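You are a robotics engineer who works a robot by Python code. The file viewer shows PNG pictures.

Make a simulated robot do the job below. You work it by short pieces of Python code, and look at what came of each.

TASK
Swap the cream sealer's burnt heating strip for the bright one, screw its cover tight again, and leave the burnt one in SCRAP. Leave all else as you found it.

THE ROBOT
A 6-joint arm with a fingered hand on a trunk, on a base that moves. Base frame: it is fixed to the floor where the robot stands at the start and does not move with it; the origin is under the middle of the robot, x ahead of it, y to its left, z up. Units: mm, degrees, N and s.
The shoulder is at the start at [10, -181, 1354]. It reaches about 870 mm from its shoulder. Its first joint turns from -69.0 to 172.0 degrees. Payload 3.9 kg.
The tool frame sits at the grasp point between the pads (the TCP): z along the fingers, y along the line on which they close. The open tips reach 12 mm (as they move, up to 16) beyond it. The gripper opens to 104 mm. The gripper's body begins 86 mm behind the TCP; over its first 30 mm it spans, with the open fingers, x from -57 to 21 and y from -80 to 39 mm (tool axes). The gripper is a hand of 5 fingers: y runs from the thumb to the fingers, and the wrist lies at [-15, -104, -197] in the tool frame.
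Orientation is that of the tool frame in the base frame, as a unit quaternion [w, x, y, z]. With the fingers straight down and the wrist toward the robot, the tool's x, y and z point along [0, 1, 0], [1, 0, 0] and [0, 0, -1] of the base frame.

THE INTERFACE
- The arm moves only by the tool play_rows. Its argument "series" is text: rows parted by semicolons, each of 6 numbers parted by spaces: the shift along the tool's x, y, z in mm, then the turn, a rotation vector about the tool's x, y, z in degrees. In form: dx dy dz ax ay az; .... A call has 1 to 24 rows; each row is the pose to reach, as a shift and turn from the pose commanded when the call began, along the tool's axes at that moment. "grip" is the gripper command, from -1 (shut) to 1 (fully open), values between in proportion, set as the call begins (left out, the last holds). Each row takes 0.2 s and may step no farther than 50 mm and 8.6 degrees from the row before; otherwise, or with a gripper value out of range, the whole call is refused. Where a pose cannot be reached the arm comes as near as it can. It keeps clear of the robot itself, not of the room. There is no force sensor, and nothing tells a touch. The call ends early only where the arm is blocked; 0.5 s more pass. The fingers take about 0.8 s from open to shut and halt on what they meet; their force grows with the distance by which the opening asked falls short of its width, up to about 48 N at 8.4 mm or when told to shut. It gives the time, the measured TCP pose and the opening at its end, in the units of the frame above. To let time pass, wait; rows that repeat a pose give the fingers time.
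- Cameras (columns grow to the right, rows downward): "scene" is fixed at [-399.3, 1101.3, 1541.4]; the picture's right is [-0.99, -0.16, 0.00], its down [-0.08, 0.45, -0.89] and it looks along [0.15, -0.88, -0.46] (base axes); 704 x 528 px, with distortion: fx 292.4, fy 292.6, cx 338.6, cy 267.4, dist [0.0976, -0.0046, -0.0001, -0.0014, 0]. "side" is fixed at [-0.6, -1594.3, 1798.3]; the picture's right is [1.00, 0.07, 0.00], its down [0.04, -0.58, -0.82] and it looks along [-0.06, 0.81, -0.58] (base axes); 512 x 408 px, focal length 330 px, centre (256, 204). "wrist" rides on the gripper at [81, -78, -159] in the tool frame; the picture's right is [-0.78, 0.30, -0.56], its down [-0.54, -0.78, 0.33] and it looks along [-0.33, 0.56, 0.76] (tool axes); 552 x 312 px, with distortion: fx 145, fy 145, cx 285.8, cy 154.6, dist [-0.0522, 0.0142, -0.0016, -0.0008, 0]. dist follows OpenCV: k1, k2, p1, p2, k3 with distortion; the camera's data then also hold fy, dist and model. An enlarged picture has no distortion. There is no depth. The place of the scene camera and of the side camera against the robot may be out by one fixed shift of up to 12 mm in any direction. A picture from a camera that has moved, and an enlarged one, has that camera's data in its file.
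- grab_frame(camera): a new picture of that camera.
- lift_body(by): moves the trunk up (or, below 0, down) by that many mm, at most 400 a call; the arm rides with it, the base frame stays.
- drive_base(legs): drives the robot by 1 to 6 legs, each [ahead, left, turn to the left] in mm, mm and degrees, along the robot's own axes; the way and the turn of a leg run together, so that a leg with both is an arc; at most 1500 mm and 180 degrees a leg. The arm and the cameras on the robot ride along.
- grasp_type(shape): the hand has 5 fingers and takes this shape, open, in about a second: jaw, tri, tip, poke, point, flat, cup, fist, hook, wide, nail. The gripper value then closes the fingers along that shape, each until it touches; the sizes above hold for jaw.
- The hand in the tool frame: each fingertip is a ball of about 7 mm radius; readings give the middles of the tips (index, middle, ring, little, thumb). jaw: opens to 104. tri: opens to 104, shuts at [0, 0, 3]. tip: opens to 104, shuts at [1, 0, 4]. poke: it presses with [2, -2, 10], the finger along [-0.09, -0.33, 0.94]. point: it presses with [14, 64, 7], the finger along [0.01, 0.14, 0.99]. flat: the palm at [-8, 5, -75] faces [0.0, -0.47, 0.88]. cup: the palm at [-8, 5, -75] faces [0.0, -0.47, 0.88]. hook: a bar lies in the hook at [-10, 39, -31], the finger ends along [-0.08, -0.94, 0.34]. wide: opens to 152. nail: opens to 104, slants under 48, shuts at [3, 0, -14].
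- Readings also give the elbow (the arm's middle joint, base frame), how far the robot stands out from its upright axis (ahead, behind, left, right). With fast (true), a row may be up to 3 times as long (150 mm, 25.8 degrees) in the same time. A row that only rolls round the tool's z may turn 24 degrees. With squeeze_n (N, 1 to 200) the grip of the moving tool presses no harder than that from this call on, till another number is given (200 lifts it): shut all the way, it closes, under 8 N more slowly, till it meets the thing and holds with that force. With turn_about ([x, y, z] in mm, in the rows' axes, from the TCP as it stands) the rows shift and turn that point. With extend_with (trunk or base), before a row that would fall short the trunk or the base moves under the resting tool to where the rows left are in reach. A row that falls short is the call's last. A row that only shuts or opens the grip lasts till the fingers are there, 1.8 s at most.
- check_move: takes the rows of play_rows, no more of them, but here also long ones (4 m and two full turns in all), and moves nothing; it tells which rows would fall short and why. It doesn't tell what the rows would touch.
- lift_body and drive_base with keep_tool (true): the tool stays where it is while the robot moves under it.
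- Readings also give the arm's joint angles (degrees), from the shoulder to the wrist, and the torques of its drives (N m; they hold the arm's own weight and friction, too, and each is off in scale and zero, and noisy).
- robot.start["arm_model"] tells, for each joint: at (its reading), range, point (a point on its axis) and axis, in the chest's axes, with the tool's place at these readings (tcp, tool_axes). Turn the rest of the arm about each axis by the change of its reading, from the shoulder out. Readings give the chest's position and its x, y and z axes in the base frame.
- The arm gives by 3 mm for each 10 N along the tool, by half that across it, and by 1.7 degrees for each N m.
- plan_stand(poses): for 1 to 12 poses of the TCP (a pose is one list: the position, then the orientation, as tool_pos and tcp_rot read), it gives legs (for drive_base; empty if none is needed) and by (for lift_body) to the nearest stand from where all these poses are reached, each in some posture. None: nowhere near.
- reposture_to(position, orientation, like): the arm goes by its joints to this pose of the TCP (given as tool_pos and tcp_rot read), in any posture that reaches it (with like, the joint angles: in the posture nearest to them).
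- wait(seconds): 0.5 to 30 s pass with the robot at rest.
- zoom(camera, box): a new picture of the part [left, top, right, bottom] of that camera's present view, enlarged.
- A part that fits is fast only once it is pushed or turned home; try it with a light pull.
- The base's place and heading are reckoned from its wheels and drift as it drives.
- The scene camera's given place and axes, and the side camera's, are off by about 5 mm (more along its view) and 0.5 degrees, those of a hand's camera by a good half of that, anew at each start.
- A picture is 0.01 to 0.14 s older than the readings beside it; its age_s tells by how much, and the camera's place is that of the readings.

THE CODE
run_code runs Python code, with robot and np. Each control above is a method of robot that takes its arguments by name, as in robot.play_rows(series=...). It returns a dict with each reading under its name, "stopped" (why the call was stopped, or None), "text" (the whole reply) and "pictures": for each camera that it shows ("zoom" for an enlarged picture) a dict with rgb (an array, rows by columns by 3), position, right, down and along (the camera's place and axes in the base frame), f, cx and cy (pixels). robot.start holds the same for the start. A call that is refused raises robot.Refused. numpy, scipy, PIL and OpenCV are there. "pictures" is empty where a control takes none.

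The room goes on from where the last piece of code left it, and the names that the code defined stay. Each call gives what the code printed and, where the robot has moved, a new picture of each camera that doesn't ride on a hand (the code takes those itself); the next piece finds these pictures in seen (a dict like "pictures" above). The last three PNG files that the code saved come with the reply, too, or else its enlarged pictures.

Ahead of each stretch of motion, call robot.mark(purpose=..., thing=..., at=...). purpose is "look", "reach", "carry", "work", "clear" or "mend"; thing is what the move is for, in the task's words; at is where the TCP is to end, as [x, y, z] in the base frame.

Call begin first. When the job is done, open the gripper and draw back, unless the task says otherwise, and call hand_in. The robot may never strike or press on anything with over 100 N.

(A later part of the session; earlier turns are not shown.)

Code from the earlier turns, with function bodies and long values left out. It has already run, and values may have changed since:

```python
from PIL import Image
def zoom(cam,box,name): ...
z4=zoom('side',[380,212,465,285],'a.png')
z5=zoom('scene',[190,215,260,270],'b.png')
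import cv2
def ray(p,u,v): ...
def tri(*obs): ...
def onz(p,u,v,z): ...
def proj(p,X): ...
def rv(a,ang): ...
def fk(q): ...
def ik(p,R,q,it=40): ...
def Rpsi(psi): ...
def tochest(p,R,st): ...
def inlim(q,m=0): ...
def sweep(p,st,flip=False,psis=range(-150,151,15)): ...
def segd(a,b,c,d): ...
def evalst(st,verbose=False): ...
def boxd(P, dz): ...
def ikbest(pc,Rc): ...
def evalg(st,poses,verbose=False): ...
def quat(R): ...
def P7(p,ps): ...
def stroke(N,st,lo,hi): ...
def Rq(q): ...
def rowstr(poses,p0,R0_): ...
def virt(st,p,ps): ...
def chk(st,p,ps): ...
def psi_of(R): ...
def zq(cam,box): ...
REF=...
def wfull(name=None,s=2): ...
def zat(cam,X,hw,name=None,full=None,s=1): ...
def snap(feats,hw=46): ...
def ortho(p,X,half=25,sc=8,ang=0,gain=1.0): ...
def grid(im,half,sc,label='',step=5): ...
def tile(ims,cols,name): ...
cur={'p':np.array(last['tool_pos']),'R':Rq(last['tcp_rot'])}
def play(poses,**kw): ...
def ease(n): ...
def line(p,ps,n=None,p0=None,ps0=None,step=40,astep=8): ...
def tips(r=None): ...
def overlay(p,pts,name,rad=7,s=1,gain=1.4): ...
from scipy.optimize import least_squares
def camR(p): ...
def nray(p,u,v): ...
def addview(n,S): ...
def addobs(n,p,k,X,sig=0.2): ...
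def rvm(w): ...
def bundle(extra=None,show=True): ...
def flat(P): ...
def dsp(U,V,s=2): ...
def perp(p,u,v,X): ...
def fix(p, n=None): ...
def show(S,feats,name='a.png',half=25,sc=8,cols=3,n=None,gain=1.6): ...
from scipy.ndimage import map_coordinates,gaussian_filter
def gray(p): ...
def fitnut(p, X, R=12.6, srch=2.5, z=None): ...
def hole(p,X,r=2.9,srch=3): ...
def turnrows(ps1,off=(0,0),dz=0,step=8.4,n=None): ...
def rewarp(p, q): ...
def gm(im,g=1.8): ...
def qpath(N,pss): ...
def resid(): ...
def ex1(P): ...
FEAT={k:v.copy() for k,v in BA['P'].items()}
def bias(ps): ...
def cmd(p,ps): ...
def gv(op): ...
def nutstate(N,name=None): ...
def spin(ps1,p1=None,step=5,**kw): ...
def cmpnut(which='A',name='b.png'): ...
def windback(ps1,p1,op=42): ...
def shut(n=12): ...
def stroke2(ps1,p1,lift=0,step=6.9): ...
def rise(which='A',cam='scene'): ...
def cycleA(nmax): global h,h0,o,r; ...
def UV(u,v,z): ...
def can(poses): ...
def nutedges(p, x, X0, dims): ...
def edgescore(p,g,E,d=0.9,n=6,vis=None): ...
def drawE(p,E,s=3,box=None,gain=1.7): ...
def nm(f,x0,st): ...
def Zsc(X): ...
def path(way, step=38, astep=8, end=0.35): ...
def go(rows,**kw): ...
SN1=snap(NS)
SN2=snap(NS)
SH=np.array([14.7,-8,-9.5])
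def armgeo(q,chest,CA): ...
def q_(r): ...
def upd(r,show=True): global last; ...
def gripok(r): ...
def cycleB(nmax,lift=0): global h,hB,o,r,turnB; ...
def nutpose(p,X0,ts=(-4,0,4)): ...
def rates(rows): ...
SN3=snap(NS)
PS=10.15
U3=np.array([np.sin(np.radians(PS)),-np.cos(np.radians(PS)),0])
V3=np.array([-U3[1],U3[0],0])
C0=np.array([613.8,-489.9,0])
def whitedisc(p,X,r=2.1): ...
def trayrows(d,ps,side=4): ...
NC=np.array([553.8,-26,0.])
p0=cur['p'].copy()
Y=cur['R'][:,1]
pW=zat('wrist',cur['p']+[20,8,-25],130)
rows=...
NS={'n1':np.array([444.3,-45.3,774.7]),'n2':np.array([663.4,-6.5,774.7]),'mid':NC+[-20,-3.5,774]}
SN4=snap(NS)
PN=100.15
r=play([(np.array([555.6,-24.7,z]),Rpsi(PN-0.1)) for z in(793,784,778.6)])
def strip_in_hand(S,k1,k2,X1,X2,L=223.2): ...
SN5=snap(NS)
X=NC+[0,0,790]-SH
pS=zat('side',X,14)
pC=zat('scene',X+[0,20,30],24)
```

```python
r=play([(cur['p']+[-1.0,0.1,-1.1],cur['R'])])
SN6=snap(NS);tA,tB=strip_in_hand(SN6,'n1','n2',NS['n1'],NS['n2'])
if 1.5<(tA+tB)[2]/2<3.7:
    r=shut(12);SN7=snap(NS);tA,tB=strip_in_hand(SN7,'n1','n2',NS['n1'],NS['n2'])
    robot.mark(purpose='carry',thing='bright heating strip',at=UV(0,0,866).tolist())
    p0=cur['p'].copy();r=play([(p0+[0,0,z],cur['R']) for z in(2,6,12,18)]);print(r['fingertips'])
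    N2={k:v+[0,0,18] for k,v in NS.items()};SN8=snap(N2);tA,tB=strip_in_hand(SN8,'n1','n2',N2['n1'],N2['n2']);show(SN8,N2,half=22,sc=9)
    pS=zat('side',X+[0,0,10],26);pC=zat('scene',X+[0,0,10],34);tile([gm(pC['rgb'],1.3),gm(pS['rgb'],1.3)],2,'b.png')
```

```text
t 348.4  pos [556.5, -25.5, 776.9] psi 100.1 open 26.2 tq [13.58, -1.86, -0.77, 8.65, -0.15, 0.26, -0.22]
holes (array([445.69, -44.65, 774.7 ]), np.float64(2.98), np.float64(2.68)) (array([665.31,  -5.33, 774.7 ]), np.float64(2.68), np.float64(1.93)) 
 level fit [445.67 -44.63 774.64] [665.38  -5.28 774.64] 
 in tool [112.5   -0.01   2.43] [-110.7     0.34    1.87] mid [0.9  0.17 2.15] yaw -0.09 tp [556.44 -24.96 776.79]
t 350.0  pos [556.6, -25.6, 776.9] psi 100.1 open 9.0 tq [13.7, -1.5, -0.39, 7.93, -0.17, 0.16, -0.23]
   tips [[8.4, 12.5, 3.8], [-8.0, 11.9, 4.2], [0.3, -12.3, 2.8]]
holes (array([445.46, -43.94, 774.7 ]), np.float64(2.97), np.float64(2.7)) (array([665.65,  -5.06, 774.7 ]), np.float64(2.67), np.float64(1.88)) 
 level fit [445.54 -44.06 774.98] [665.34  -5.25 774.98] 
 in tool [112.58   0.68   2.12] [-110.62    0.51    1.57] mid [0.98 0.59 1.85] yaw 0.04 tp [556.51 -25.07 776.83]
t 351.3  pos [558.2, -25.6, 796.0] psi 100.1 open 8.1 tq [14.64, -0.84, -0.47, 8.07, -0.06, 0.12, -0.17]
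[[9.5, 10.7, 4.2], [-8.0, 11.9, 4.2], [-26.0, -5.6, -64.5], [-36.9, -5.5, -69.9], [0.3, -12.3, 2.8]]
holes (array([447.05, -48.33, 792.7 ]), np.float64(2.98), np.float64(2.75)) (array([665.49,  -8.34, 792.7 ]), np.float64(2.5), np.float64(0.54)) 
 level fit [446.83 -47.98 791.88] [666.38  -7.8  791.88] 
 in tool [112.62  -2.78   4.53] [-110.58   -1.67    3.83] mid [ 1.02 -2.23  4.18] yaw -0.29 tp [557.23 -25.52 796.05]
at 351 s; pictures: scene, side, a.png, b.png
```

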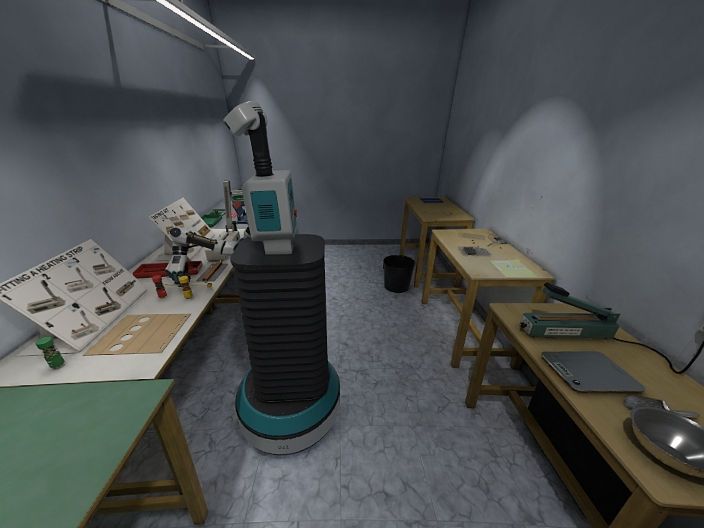

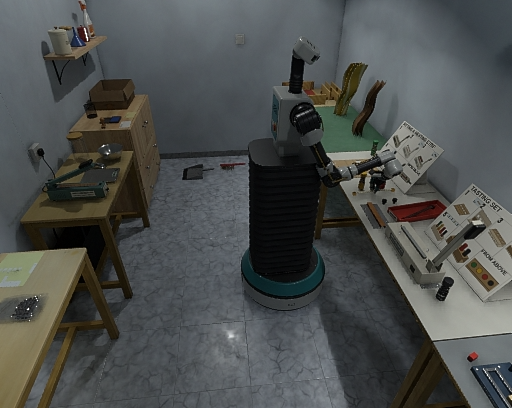

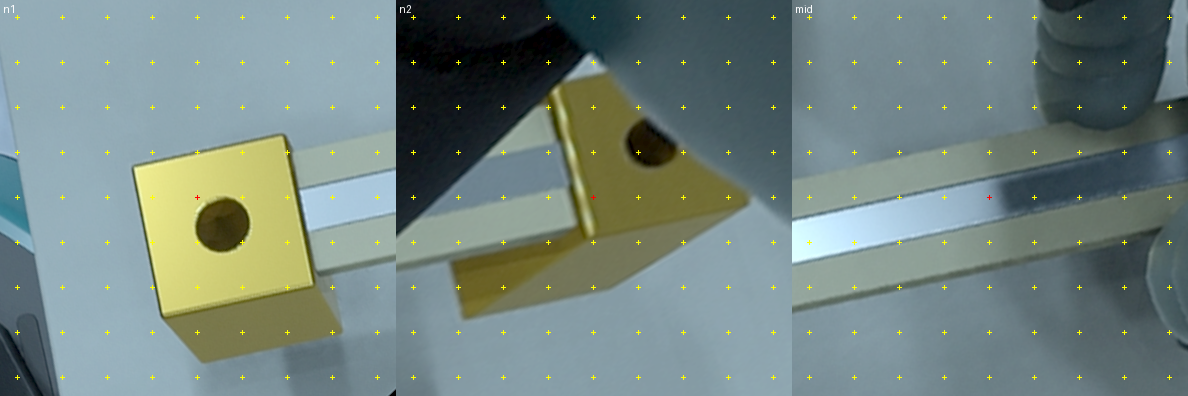

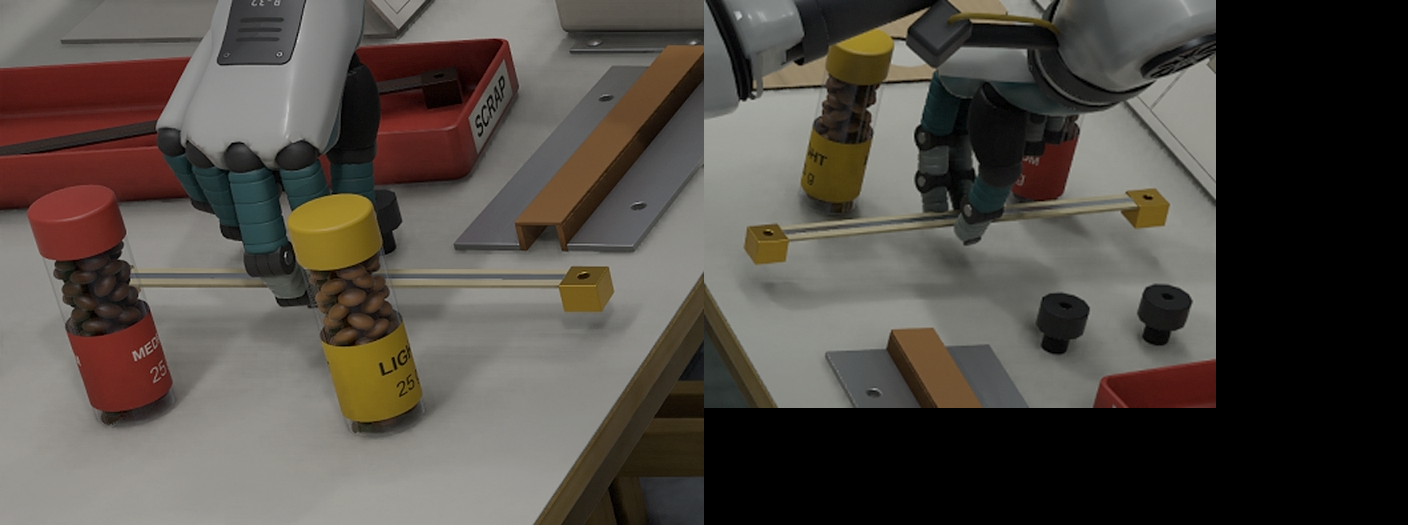

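```python
def blockedges(c,Rm,cam,sg):
    # c: centre of top face, Rm strip axes (x along, z up); sg: side on which the carrier leaves
    h=8.75;H=14.0;E=[];Cn=[(h,h),(-h,h),(-h,-h),(h,-h)];cl=Rm.T@(cam-c)
    vis=[cl[1]>h,cl[0]<-h,cl[1]<-h,cl[0]>h]
    for i in range(4):
        a=np.r_[Cn[i],0];b=np.r_[Cn[(i+1)%4],0];E.append((a,b))
        inner=(i==3 and sg>0) or (i==1 and sg<0)
        if vis[i] and not inner:E+= [(a-[0,0,H],b-[0,0,H]),(a,a-[0,0,H]),(b,b-[0,0,H])]
    t=np.linspace(0,2*np.pi,9);E+=[(2.95*np.array([np.cos(t[i]),np.sin(t[i]),0]),2.95*np.array([np.cos(t[i+1]),np.sin(t[i+1]),0])) for i in range(8)] if False else []
    return [(c+Rm@a,c+Rm@b) for a,b in E]
LS=223.2
def stripE(x,p):
    # x: centre (tool frame), roll, pitch, yaw in degrees about tool axes
    Rt=rvm(np.radians([0,0,x[5]]))@rvm(np.radians([0,x[4],0]))@rvm(np.radians([x[3],0,0]))@np.diag([1,-1,-1.])
    Rm=p['tR']@Rt;c=p['tp']+p['tR']@x[:3];A=c+Rm[:,0]*LS/2;B=c-Rm[:,0]*LS/2
    car=[(c+Rm@[a,s*7,-0.7],c+Rm@[a+12,s*7,-0.7]) for s in(1,-1) for a in(14,26)]
    return blockedges(A,Rm,p['position'],-1),blockedges(B,Rm,p['position'],1),car,A,B,Rm
def gcol(p):
    f=np.sqrt(p['rgb'].astype(float));return gaussian_filter(f[...,2]*0.7+f[...,0]*0.3,0.7)
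def fitstrip(S,k1,k2,km,x0s,name=None):
    P=[fix(S[k]) for k in(k1,k2,km)];Gs=[gcol(p) for p in P]
    def f(x,d=0.9,G=Gs):
        E=stripE(x,P[0]);return -(edgescore(P[0],G[0],E[0],d)+edgescore(P[1],G[1],E[1],d)+0.6*edgescore(P[2],G[2],E[2],d))
    Gb=[gaussian_filter(g,2.5) for g in Gs];c=[]
    for x0 in x0s:
        b=nm(lambda x:f(x,3,Gb),x0,[.7,.7,.7,2,.5,.4]);c.append(nm(f,b.x,[.2,.2,.2,1,.15,.1]))
    c.sort(key=lambda s:s.fun);b=nm(f,c[0].x,[.1,.1,.1,.5,.1,.05]);E=stripE(b.x,P[0])
    print('strip in tool: centre',b.x[:3],'roll,pitch,yaw',b.x[3:],'score',round(b.fun,2),[round(s.fun,2) for s in c[:4]],'\n  ends',E[3],E[4])
    if name:tile([drawE(P[0],E[0],box=(E[3],230),gain=1.2),drawE(P[1],E[1],box=(E[4],230),gain=1.4),drawE(P[2],E[2],box=(E[2][0][1],230),gain=1.4)],3,name)
    return b.x,E
x7,_=fitstrip(SN7,'n1','n2','mid',[[1,0.6,2,0,0,0]],'b.png')
x8,_=fitstrip(SN8,'n1','n2','mid',[[1,0.3,2,0,pt,yw] for pt in(-3,-2,-1) for yw in(-1,-0.3,0.4)],'a.png')
```

```text
strip in tool: centre [1.14 0.64 2.23] roll,pitch,yaw [ 3.17 -0.04  0.01] score -2.97 [np.float64(-2.97)] 
  ends [445.39 -44.11 774.8 ] [665.16  -5.17 774.4 ]
strip in tool: centre [ 0.42 -0.06  1.66] roll,pitch,yaw [ 2.98 -0.52 -1.77] score -3.29 [np.float64(-3.29), np.float64(-3.29), np.float64(-3.29), np.float64(-3.29)] 
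  ends [447.6  -48.6  793.74] [666.04  -2.72 795.06]
at 351 s; pictures: b.png, a.png
```

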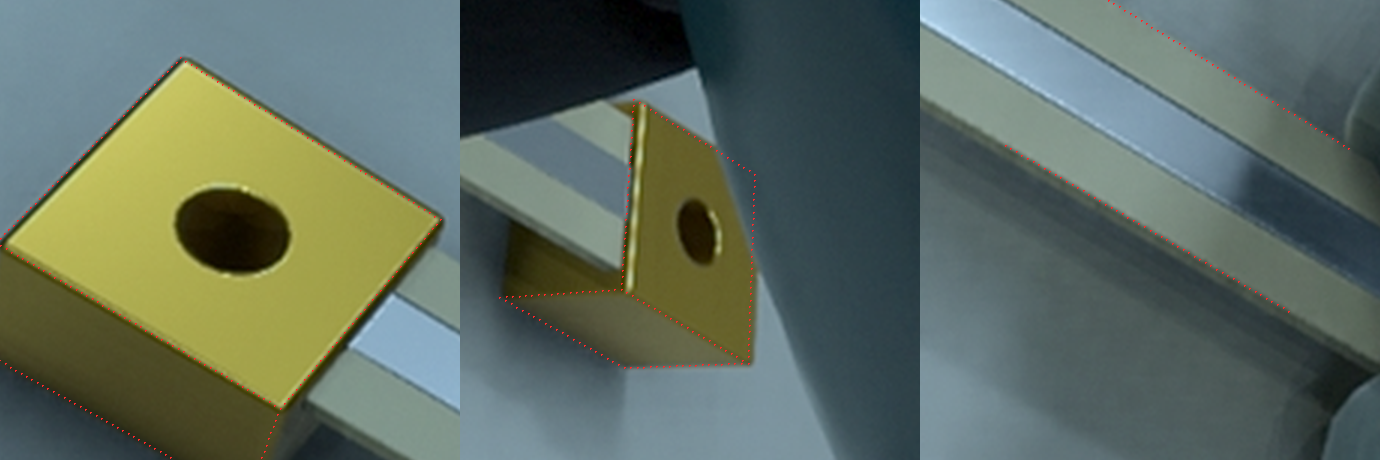

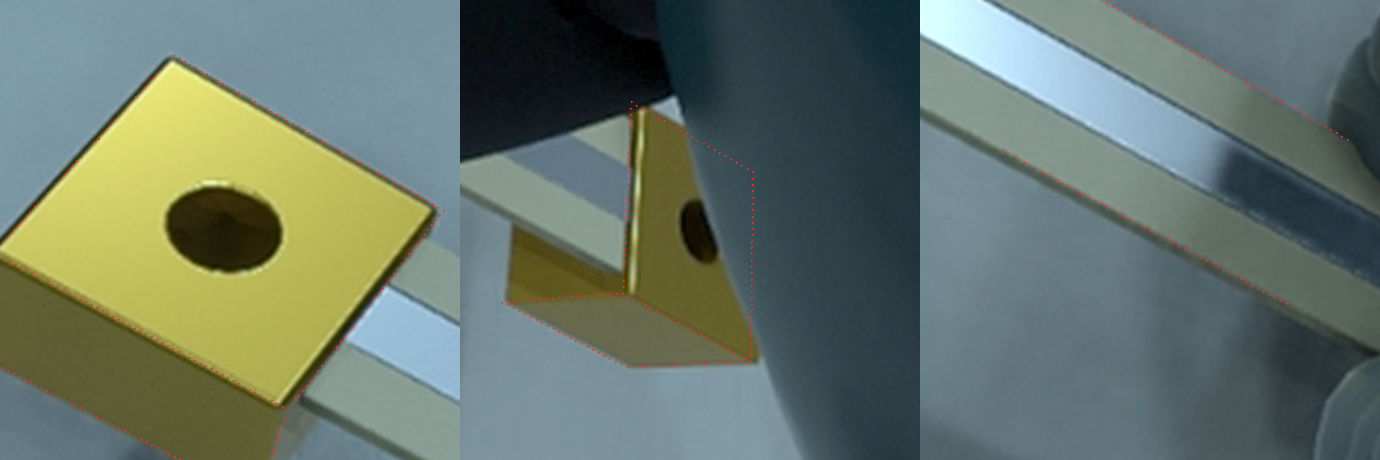

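```python
robot.mark(purpose='carry',thing='bright heating strip, onto its pins',at=UV(0,0,847).tolist())
rows=path([(np.array([558,-45,832.]),100),(np.array([575,-150,862.]),82),(np.array([596,-290,880.]),43),(np.array([607,-430,880.]),13),(UV(-2,0,874),8.4),(UV(0,0,868),8.4)],step=30,astep=6.5)
print(len(rows),rates(rows));r=go(rows);print(r['fingertips'])
def stripsnap():
    tp=np.array(last['tool_pos']);tR=Rq(last['tcp_rot'])
    F={'A':tp+tR@[112,-3,2],'B':tp+tR@[-111,3,2],'mid':tp+tR@[25,0,2],'pinA':np.r_[FEAT['endA'][:2],838],'pinB':np.r_[FEAT['endB'][:2],838],'studA':FEAT['studA']}
    return snap(F),F
SH1,F=stripsnap();x9,E9=fitstrip(SH1,'A','B','mid',[x8],'a.png')
show(SH1,{k:F[k] for k in('pinA','pinB','studA')},'c.png',half=20,sc=10)
print(whitedisc(fix(SH1['studA']),FEAT['studA']),fix(SH1['full'])['tp'],cur['p'])
def fixedends(name='b.png',z=848):
    global pCs,pSa,pSb
    pCs=zat('scene',UV(0,0,z)-SH,7);pSa=zat('side',UV(-105,0,z)-SH,8);pSb=zat('side',UV(105,0,z)-SH,8);ims=[]
    for p,u in((pCs,-111.6),(pCs,111.6),(pSa,-111.6),(pSb,111.6)):
        a,b=proj(p,UV(u,0,z)-SH).astype(int);ims.append(cv2.resize(gm(p['rgb'],1.5)[max(0,b-70):b+70,max(0,a-55):a+55],None,fx=4,fy=4,interpolation=cv2.INTER_CUBIC))
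    tile(ims,4,name)
fixedends()
```

```text
21 (7, True, array([-16.,  73.,   0.,  91.,  67., -38.,   8.]))
t 355.9  pos [612.4, -491.9, 864.8] psi 8.4 open 8.2 tq [7.57, 15.02, -0.44, 3.03, -1.1, 0.83, -0.16]
[[9.5, 10.7, 4.2], [-8.0, 11.9, 4.2], [-26.0, -5.6, -64.5], [-36.9, -5.5, -69.9], [0.3, -12.3, 2.8]]
strip in tool: centre [ 0.41 -0.54  1.68] roll,pitch,yaw [ 2.36  0.52 -2.69] score -2.81 [np.float64(-2.81)] 
  ends [ 590.49 -382.32  864.28] [ 633.23 -601.38  862.06]
(array([ 570.46, -437.1 ,  846.  ]), np.float64(2.0), np.float64(2.78)) [ 612.45 -492.19  864.85] [ 613.8 -489.9  868. ]
at 356 s; pictures: scene, side, a.png, c.png, b.png
```

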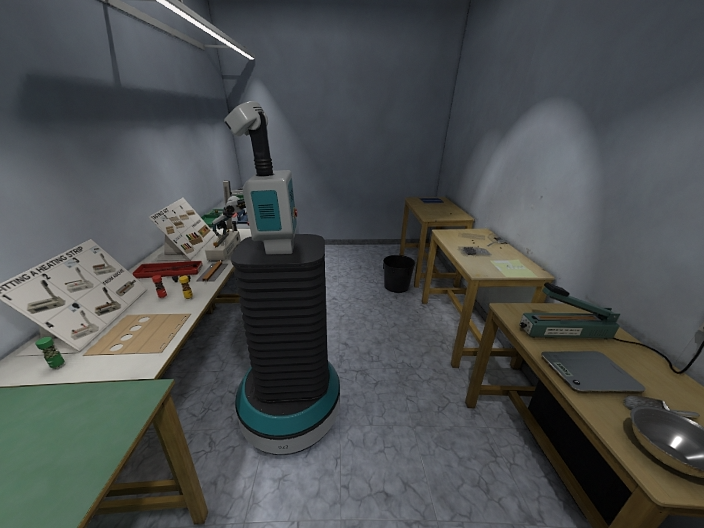

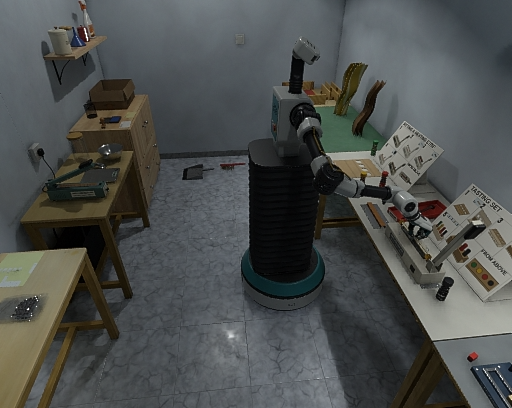

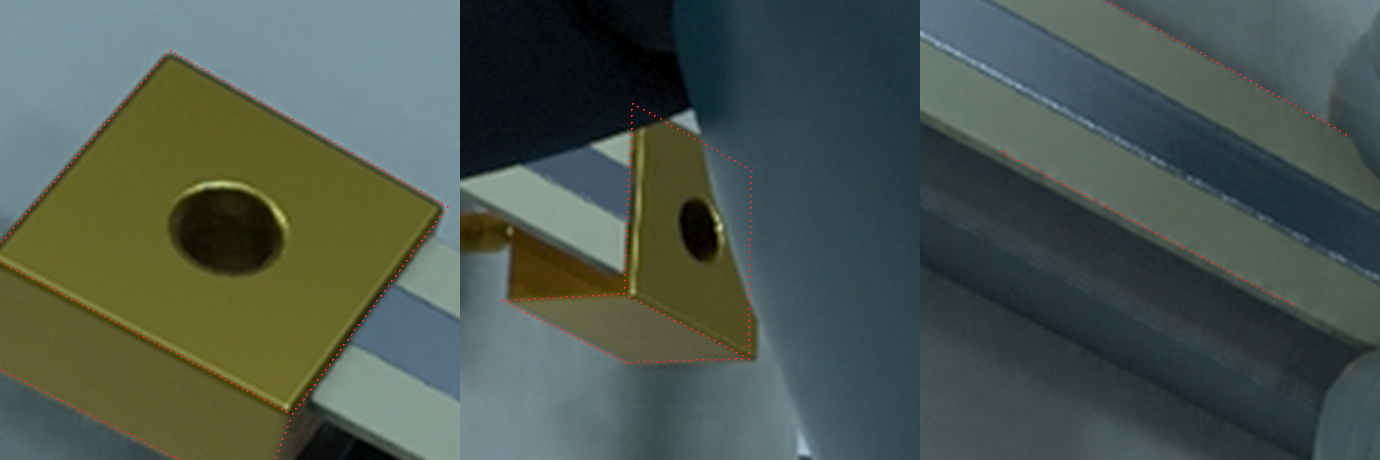

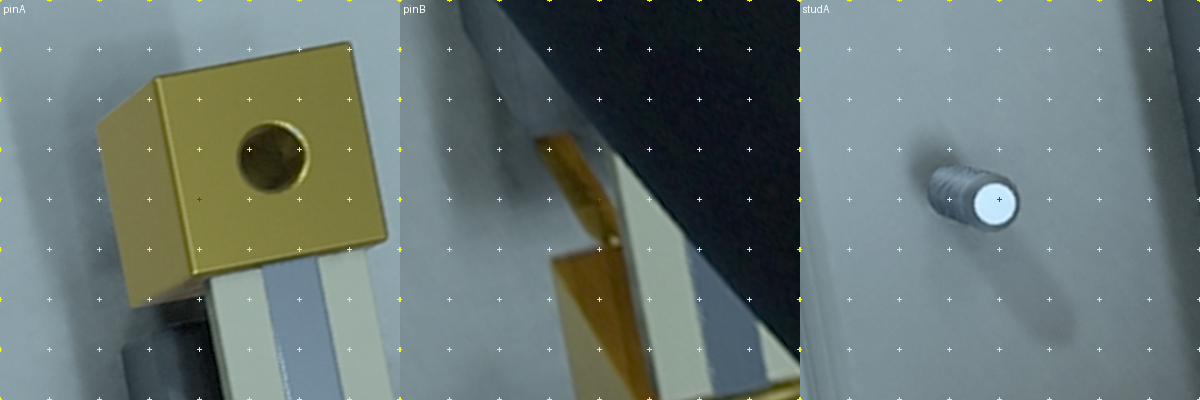

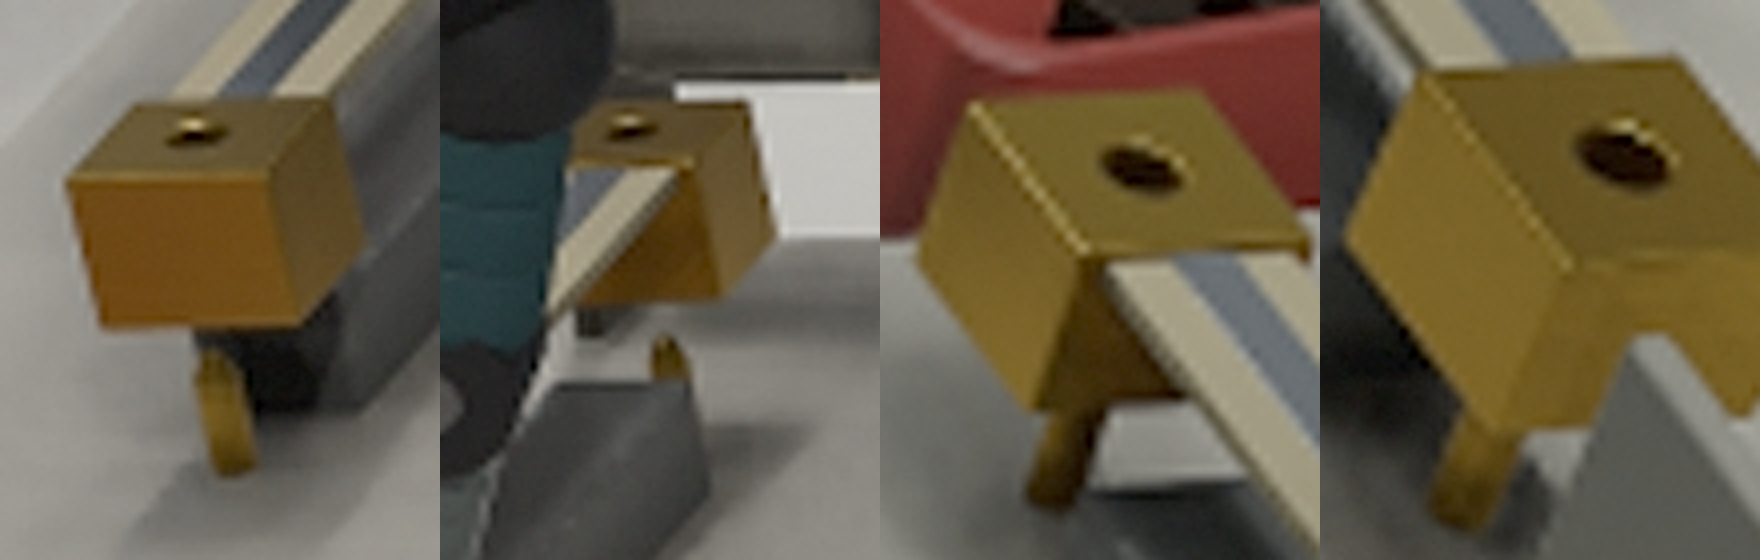

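```python
def tl(p,u,U,V,z=848):
    a,b=proj(p,UV(u,0,z)-SH).astype(int);return (p,a-55+(U+.5)/4-.5,b-70+(V+.5)/4-.5)
hA=tri(tl(pCs,-111.6,197,132),tl(pSa,-111.6,262,168));hB=tri(tl(pCs,111.6,191,127),tl(pSb,111.6,303,155))
pA=tri(tl(pCs,-111.6,233,468),tl(pSa,-111.6,173,497));print(hA,hB,pA)
o_,d=ray(*tl(pSb,111.6,142,513));pB=o_+d*(pA[0][2]+0.8-o_[2])/d[2];print('pinB base',pB)
rA=tri((z4,138,66),(z5,259,292))[0];rB=tri((z4,279,259),(z5,377,163))[0];print('old holes',rA,rB)
print('err A',hA[0]-pA[0],hA[0]-rA,'err B',hB[0]-pB,hB[0]-rB)
```

```text
(array([ 579.19, -374.07,  870.33]), [1.1, 1.1]) (array([ 619.46, -594.35,  872.13]), [1.4, 1.4]) (array([ 581.27, -372.13,  838.69]), [0.9, 0.9])
pinB base [ 618.08 -594.05  839.49]
old holes [ 579.76 -371.91  853.55] [ 616.76 -592.42  854.75]
err A [-2.08 -1.94 31.64] [-0.56 -2.15 16.78] err B [ 1.37 -0.3  32.64] [ 2.69 -1.93 17.37]
at 356 s; pictures: none, as the robot has not moved
```

```python
r=play([(UV(-0.8,0.4,867),Rpsi(7.9)),(UV(-1.0,0.5,865.5),Rpsi(7.6))])
SH2,F=stripsnap();x10,E10=fitstrip(SH2,'A','B','mid',[x9])
def striperr(S,E):
    e=whitedisc(fix(S['studA']),FEAT['studA'])[0]-FEAT['studA'];out=[]
    for X,P in((E[3],FEAT['endA']),(E[4],FEAT['endB'])):d=X-e-P;out.append([d@U3,d@V3,d[2]])
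    print('wrist: err (u,v,z) A,B',np.array(out).round(2).tolist(),'stud offset',e)
striperr(SH2,E10);fixedends()
def fixedholes():
    out=[]
    for pp,u,h0_ in(((pCs,pSa),-111.6,hA[0]),((pCs,pSb),111.6,hB[0])):
        obs=[]
        for p,q in zip(pp,REFE[u]):
            a=gray(q).astype(np.float32);b=gray(p).astype(np.float32);U,V=q['uv'];i,j=int(round(U)),int(round(V))
            T=a[j-7:j+8,i-11:i+12];W=b[j-25:j+62,i-32:i+33];m=cv2.resize(cv2.matchTemplate(W,T,cv2.TM_CCOEFF_NORMED),None,fx=8,fy=8,interpolation=cv2.INTER_CUBIC)
            jj,ii=np.unravel_index(m.argmax(),m.shape);obs.append((p,U+(ii+.5)/8-.5-21,V+(jj+.5)/8-.5-18));sc=m.max()
        out.append((tri(*obs)[0],round(float(sc),2)))
    return out
```

```text
t 356.6  pos [614.7, -491.7, 863.9] psi 7.5 open 8.2 tq [7.89, 15.53, -0.85, 2.99, -1.08, 0.7, -0.13]
strip in tool: centre [ 0.25 -0.7   1.32] roll,pitch,yaw [ 3.    0.8  -2.81] score -2.85 [np.float64(-2.85)] 
  ends [ 593.29 -381.38  864.47] [ 633.47 -600.91  860.99]
wrist: err (u,v,z) A,B [[1.53, -0.95, 19.75], [1.52, -0.41, 16.31]] stud offset [-0.12  0.02  0.  ]
at 357 s; pictures: scene, side, b.png
```

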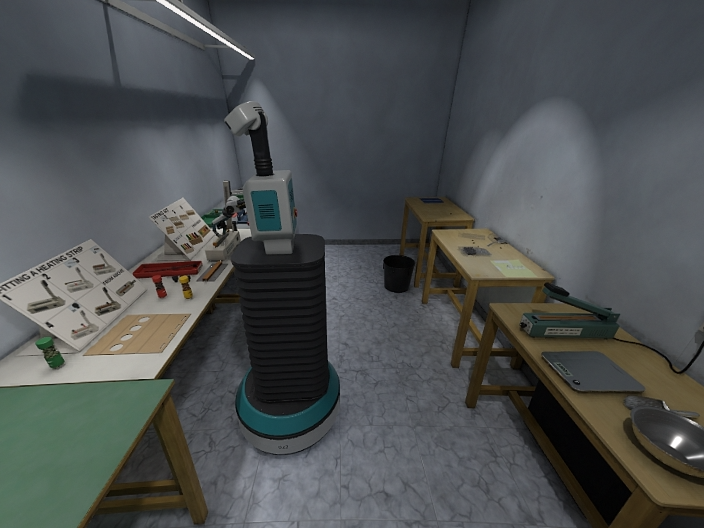

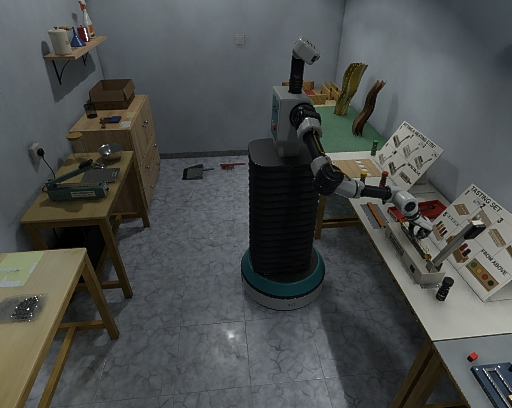

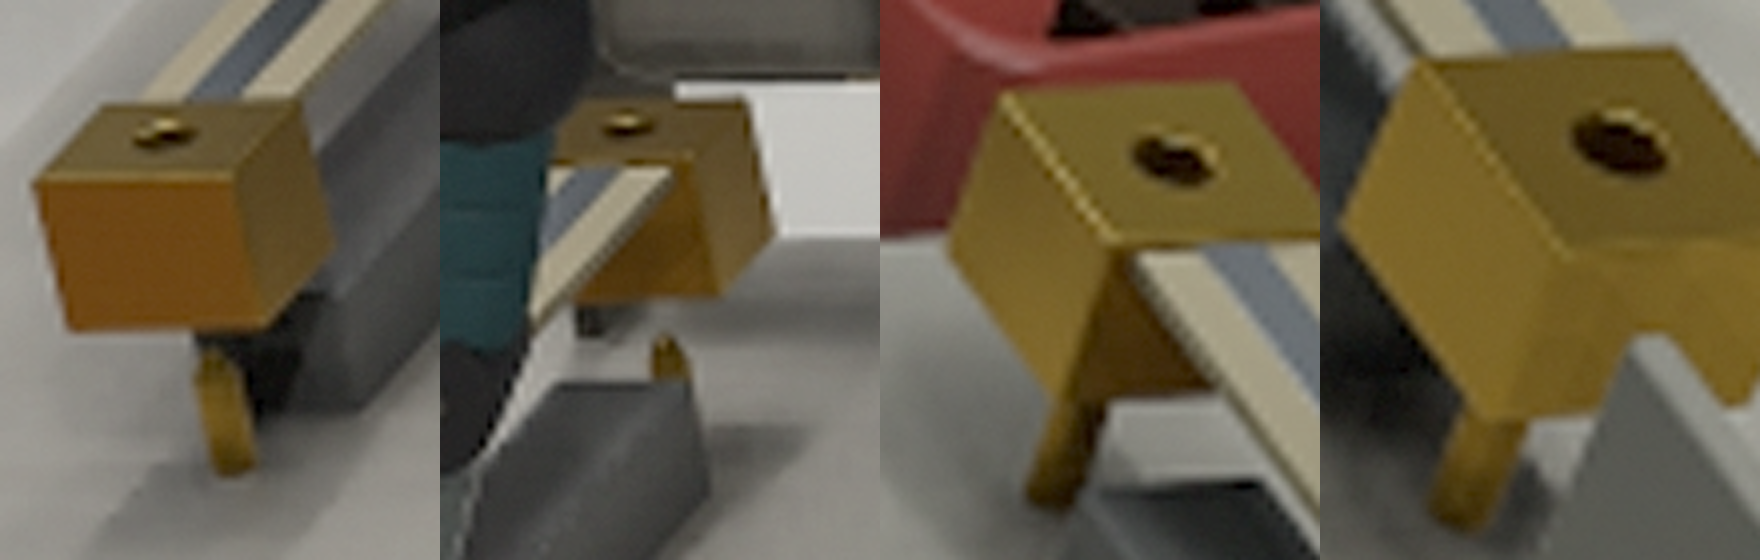

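```python
hA2=tri(tl(pCs,-111.6,164,133),tl(pSa,-111.6,294,160))[0];hB2=tri(tl(pCs,111.6,187,124),tl(pSb,111.6,299,145))[0]
for d in(hA2-pA[0],hB2-pB,hB2-rB,hA2-hA[0],hB2-hB[0]):print(np.array([d@U3,d@V3,d[2]]))
# pin B from its tip in the scene view and its base in the side view
def pinfit(obs,X0):
    f=lambda x:np.concatenate([perp(*o,np.r_[x[0],x[1],X0[2]+h]) for o,h in obs]);return least_squares(f,X0[:2]).x
tipH=[h for h in np.arange(9,15,.1)];hT=min(tipH,key=lambda h:np.linalg.norm(perp(*tl(pCs,-111.6,214,348),pA[0]+[0,0,h])-perp(*tl(pCs,-111.6,233,468),pA[0])));print('pin height',hT)
pBb=tri(tl(pCs,111.6,225,336),tl(pSb,111.6,142,513))
f=lambda x:np.r_[perp(*tl(pCs,111.6,225,336),x+[0,0,hT]),perp(*tl(pSb,111.6,142,513),x)];pB2=least_squares(f,pB).x;print(pB2,np.linalg.norm(pB2-pA[0]),np.linalg.norm(hB2-hA2));d=hB2-pB2;print(d@U3,d@V3,d[2])
```

```text
[ 0.99  0.27 31.75]
[-0.01  1.33 33.06]
[ 1.82  2.34 17.8 ]
[-0.55  2.66  0.11]
[-0.55  0.03  0.43]
pin height 11.59999999999999
[ 619.36 -593.03  839.36] 224.15642468303145 223.94949478143272
0.7733083294104875 -0.10685691293935011 33.19548724710182
at 357 s; pictures: none, as the robot has not moved
```

```python
robot.mark(purpose='carry',thing='bright heating strip, onto its pins',at=UV(0,0,847).tolist())
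r=play([(UV(-2.0,0.6,z),Rpsi(7.6)) for z in(864,861.5,858.5,855.5)]);print(r['fingertips'])
fixedends();SH3,F=stripsnap();x11,E11=fitstrip(SH3,'A','B','mid',[x10]);striperr(SH3,E11)
```

```text
t 357.8  pos [613.8, -489.8, 853.3] psi 7.5 open 8.2 tq [7.14, 15.57, -0.58, 3.41, -1.1, 0.82, -0.15]
[[9.5, 10.7, 4.2], [-8.0, 11.9, 4.2], [-26.0, -5.6, -64.5], [-36.9, -5.5, -69.9], [0.3, -12.3, 2.8]]
strip in tool: centre [ 0.25 -0.62  1.49] roll,pitch,yaw [ 2.96  0.68 -2.93] score -2.96 [np.float64(-2.96)] 
  ends [ 592.73 -379.76  853.71] [ 633.42 -599.2   850.72]
wrist: err (u,v,z) A,B [[-0.31, -0.71, 8.99], [-0.32, 0.34, 6.04]] stud offset [-0.59 -0.21  0.  ]
at 358 s; pictures: scene, side, b.png
```

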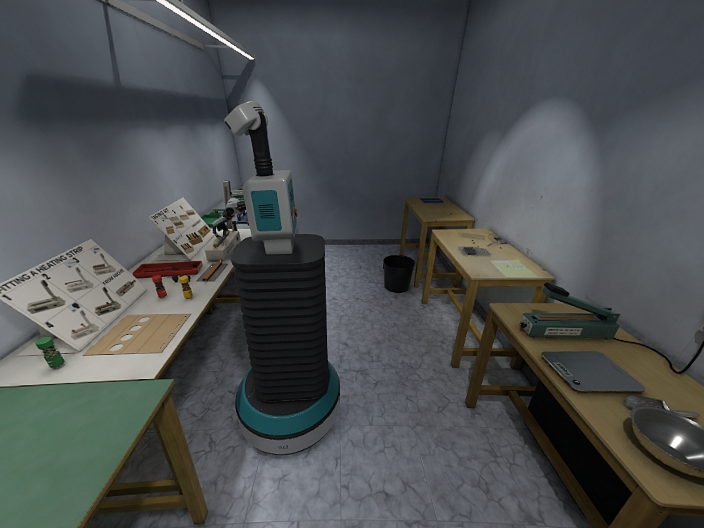

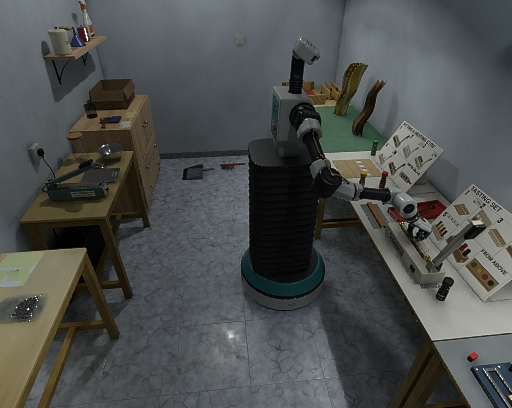

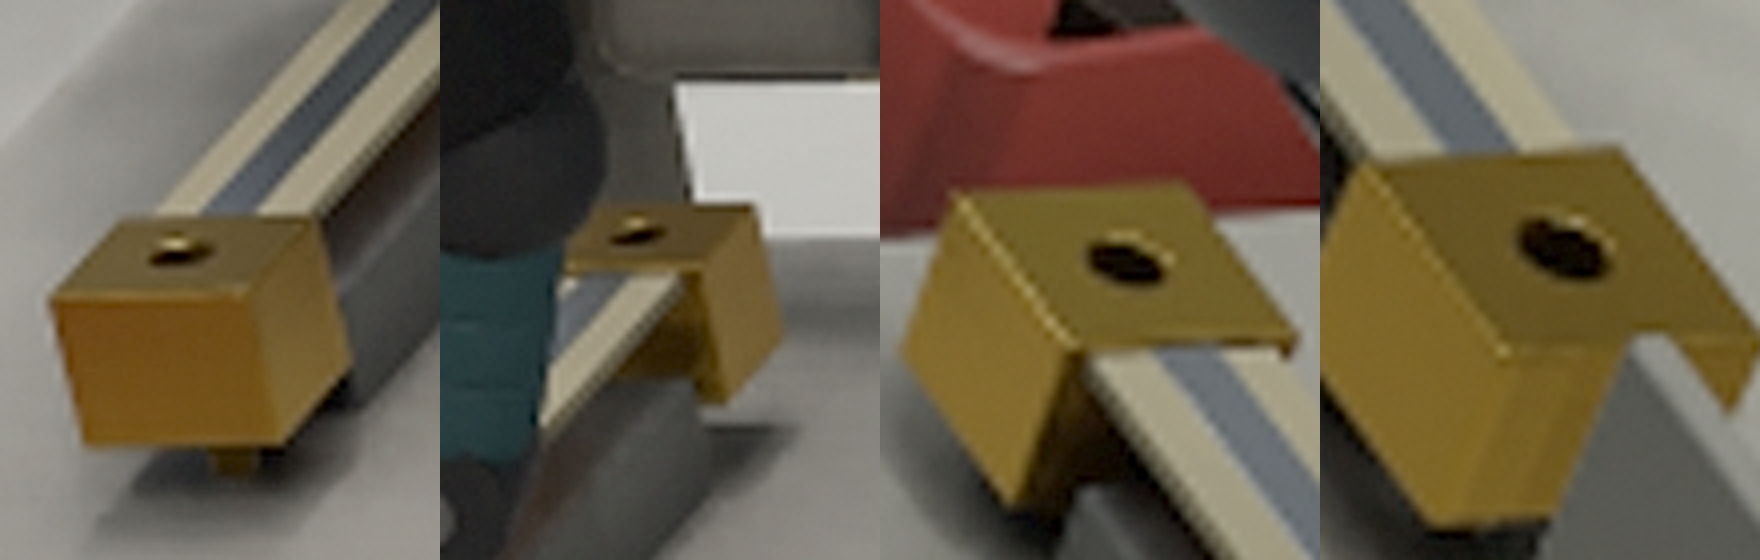

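```python
r=play([(UV(-1.8,0.6,z),Rpsi(7.6)) for z in(853,850.5,848.6)]);print(r['fingertips'])
fixedends('a.png')
robot.mark(purpose='clear',thing='bright heating strip',at=UV(0,0,870).tolist())
r=play([(cur['p'].copy(),cur['R'])],grip=gv(28));print(r['fingertips'])
fixedends('b.png')
SH4=snap({'endA':FEAT['endA'],'endB':FEAT['endB'],'mid':UV(-22,0,844),'studA':FEAT['studA']});show(SH4,{'endA':FEAT['endA'],'endB':FEAT['endB'],'mid':UV(-22,0,844)},'c.png',half=20,sc=10)
```

```text
t 358.9  pos [614.3, -490.3, 847.0] psi 7.5 open 8.3 tq [6.84, 15.19, -0.39, 4.4, -0.89, 0.66, -0.08]
[[9.5, 10.7, 4.2], [-8.0, 11.9, 4.2], [-26.0, -5.6, -64.5], [-36.9, -5.5, -69.9], [-0.5, -12.8, 2.9]]
t 360.5  pos [614.3, -489.5, 846.7] psi 7.5 open 27.8 tq [7.62, 15.52, -0.48, 3.49, -1.0, 0.77, -0.22]
[[8.3, 21.1, 4.6], [-8.0, 22.0, 3.7], [-25.7, -6.8, -57.7], [-36.5, -8.2, -61.7], [0.0, -22.2, 2.8]]
at 360 s; pictures: scene, side, a.png, b.png, c.png
```

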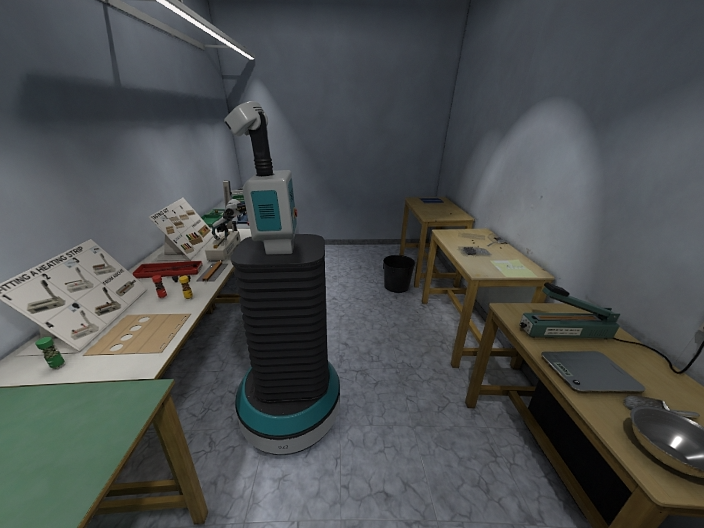

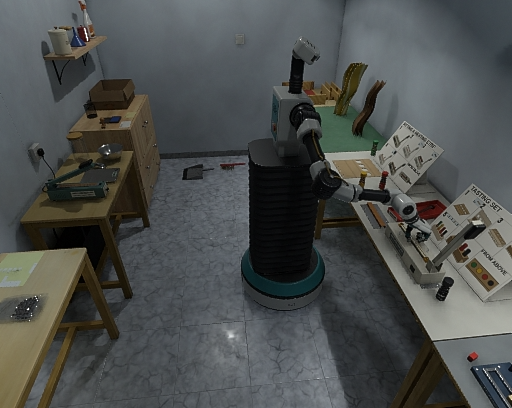

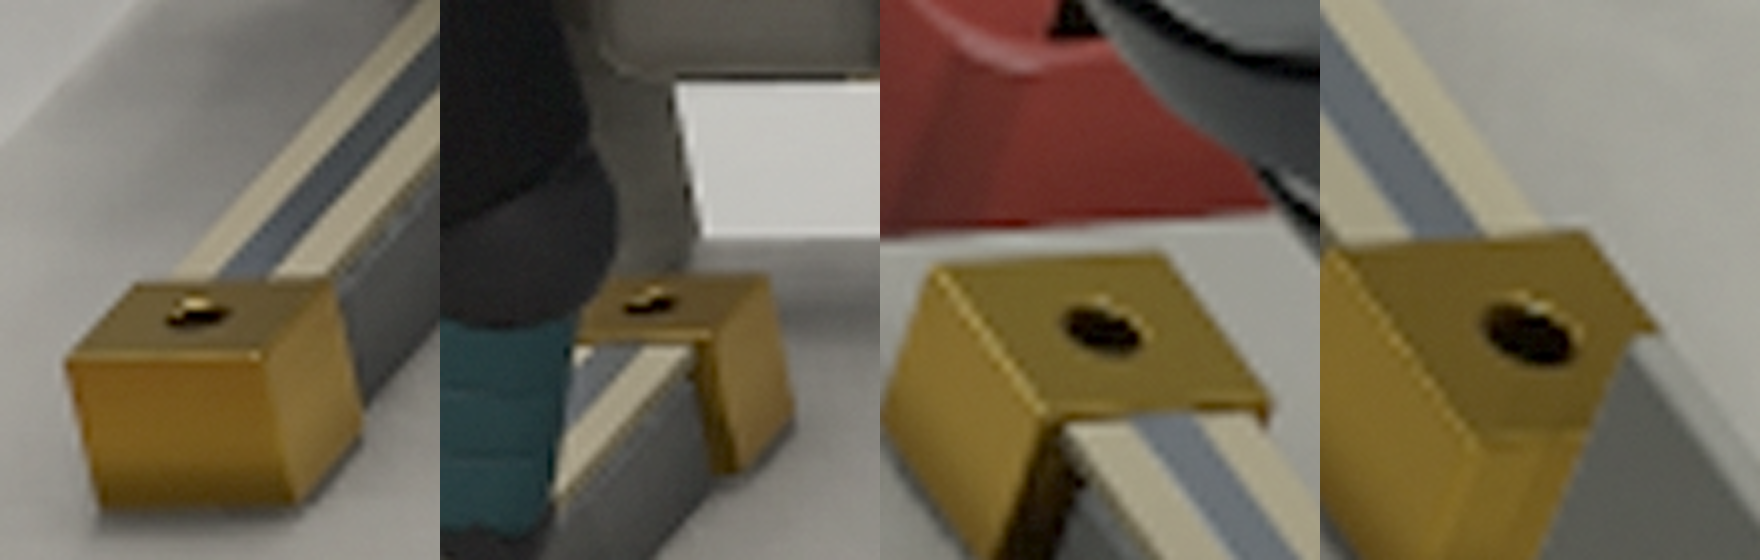

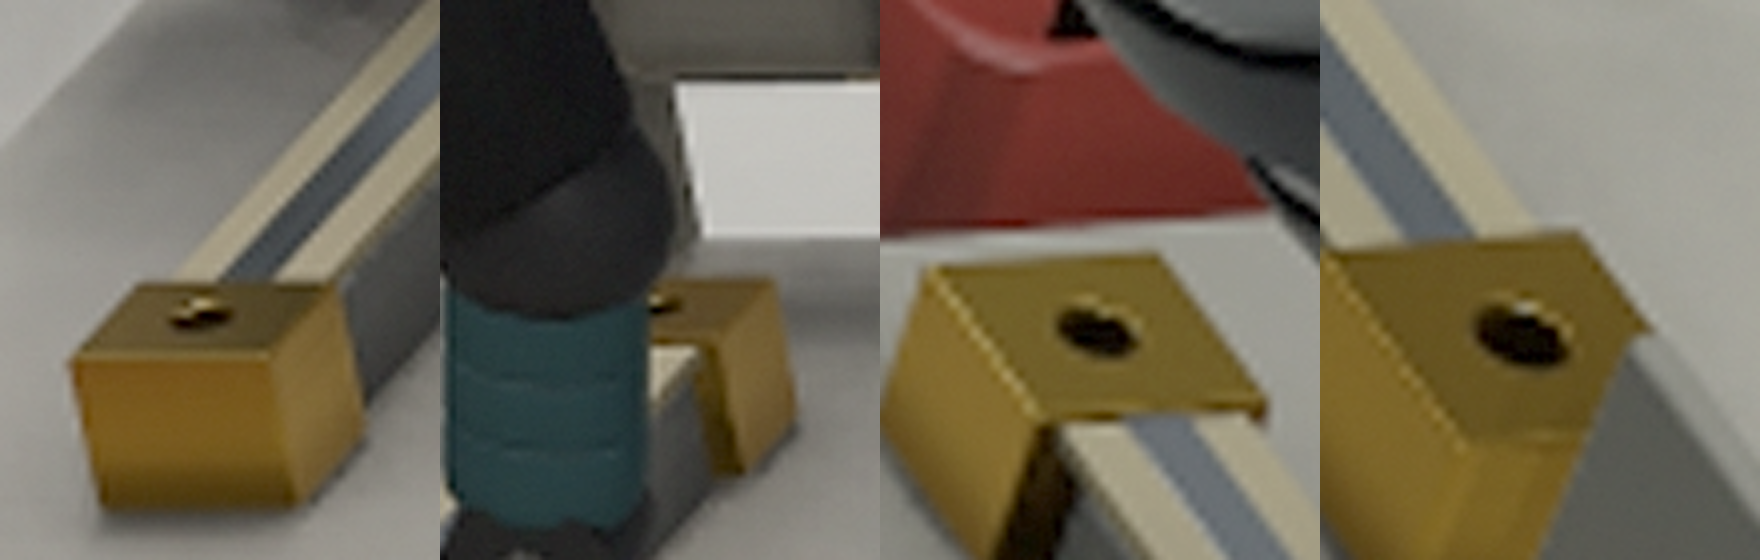

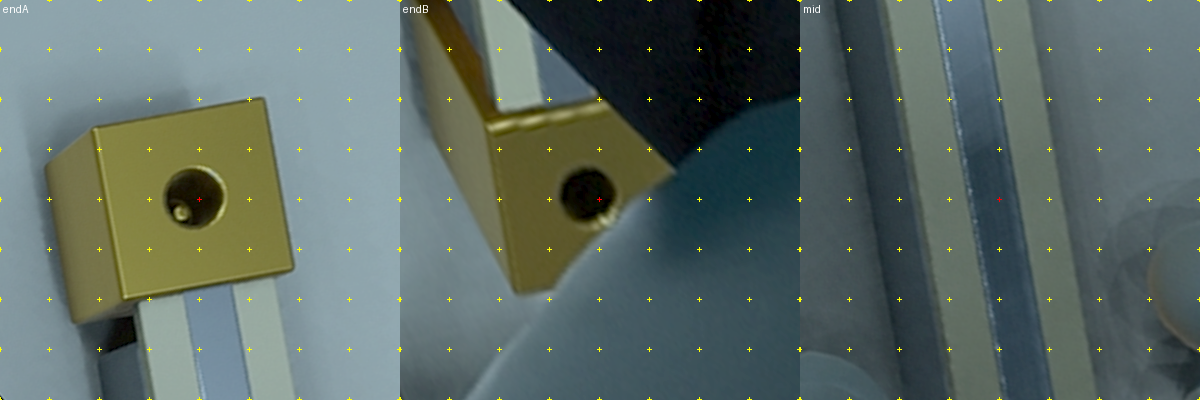

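```python
ims=[];ims2=[]
for p,u,cam in((pCs,-111.6,'scene'),(pCs,111.6,'scene'),(pSa,-111.6,'side'),(pSb,111.6,'side')):
    a,b=proj(p,UV(u,0,838)-SH).astype(int);sl=np.s_[max(0,b-45):b+45,max(0,a-55):a+55]
    ims.append(cv2.resize(gm(rewarp(REF[cam],p),2)[sl],None,fx=4,fy=4,interpolation=cv2.INTER_CUBIC));ims2.append(cv2.resize(gm(p['rgb'],1.5)[sl],None,fx=4,fy=4,interpolation=cv2.INTER_CUBIC))
tile(ims+ims2,4,'a.png')
h1=tri(tl(pCs,-111.6,199,314),tl(pSa,-111.6,218,330))[0];h2=tri(tl(pCs,111.6,214,303),tl(pSb,111.6,204,334))[0];print(h1-pA[0],h2-pB2,h1-rA,h2-rB)
```

```text
[-0.29  0.54 15.05] [-0.13  0.74 15.17] [1.23 0.33 0.19] [ 2.47  0.14 -0.23]
at 360 s; pictures: a.png
```

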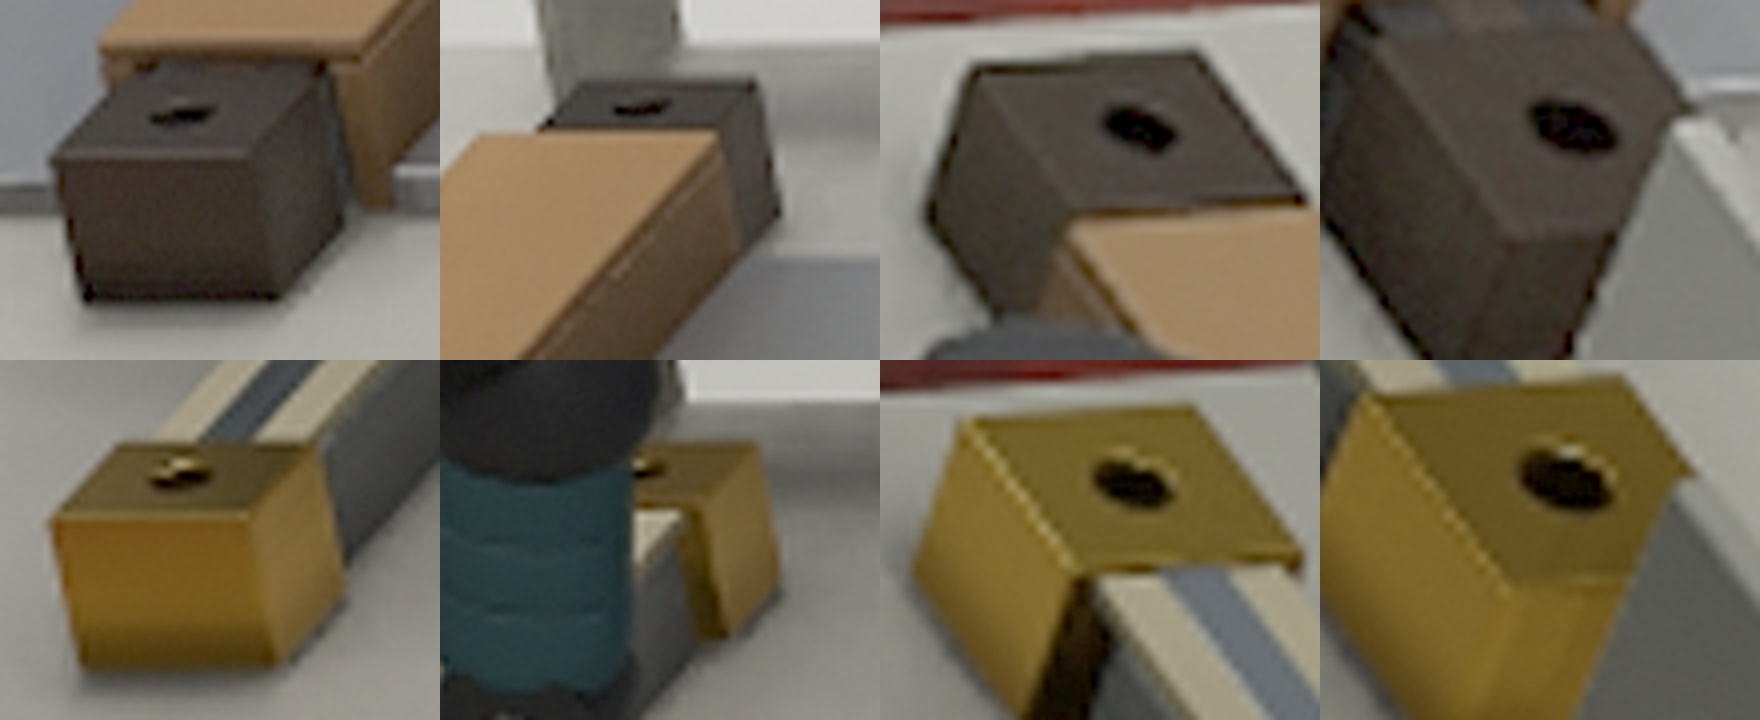

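```python
CC=np.array([527.0,-215.6,0.])
robot.mark(purpose='reach',thing='cover of the sealer',at=(CC+[0,0,777]).tolist())
rows=path([(UV(-2,0.5,868),8),(UV(-90,-10,874),PS),(UV(-220,-30,862),PS),(CC+[1,-6,822],PS),(CC+[0,0,797],PS)],step=36);print(len(rows),rates(rows))
r=go(rows,grip=gv(42));print(r['fingertips'])
HA0=FEAT['studA']-C0;HA0[2]=0
CF={'holeA':HA0+[0,0,0],'holeB':-HA0,'plA1':-99.2*U3-45.8*V3,'plA2':-99.2*U3+45.8*V3,'plB1':99.2*U3-45.8*V3}
def coversnap(c,z):
    F={k:np.r_[c[:2]+v[:2],z] for k,v in CF.items()};return snap(F),F
SC3,F=coversnap(CC,763.4);show(SC3,F,cols=5,half=14,sc=10);print(hole(fix(SC3['holeA']),F['holeA'],r=4),F['holeA'],fix(SC3['full'])['tp'],cur['p'])
```

```text
12 (20, True, array([-76., 136.,   0., 112., -23., -42., 158.]))
t 361.6  pos [598.2, -433.6, 872.8] psi 9.7 open 40.7 tq [6.43, 13.27, -0.35, 1.54, -1.01, 0.74, -0.18]
[[8.3, 28.0, 3.5], [-7.8, 28.3, 3.6], [-25.7, -6.9, -56.1], [-36.5, -8.2, -61.7], [1.0, -28.4, 2.5]]
Traceback (most recent call last):
  File "code94", line 10, in <module>
    SC3,F=coversnap(CC,763.4);show(SC3,F,cols=5,half=14,sc=10);print(hole(fix(SC3['holeA']),F['holeA'],r=4),F['holeA'],fix(SC3['full'])['tp'],cur['p'])
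                                                                              ~~~^^^^^^^^^
KeyError: 'holeA'
at 362 s; pictures: scene, side, a.png
```

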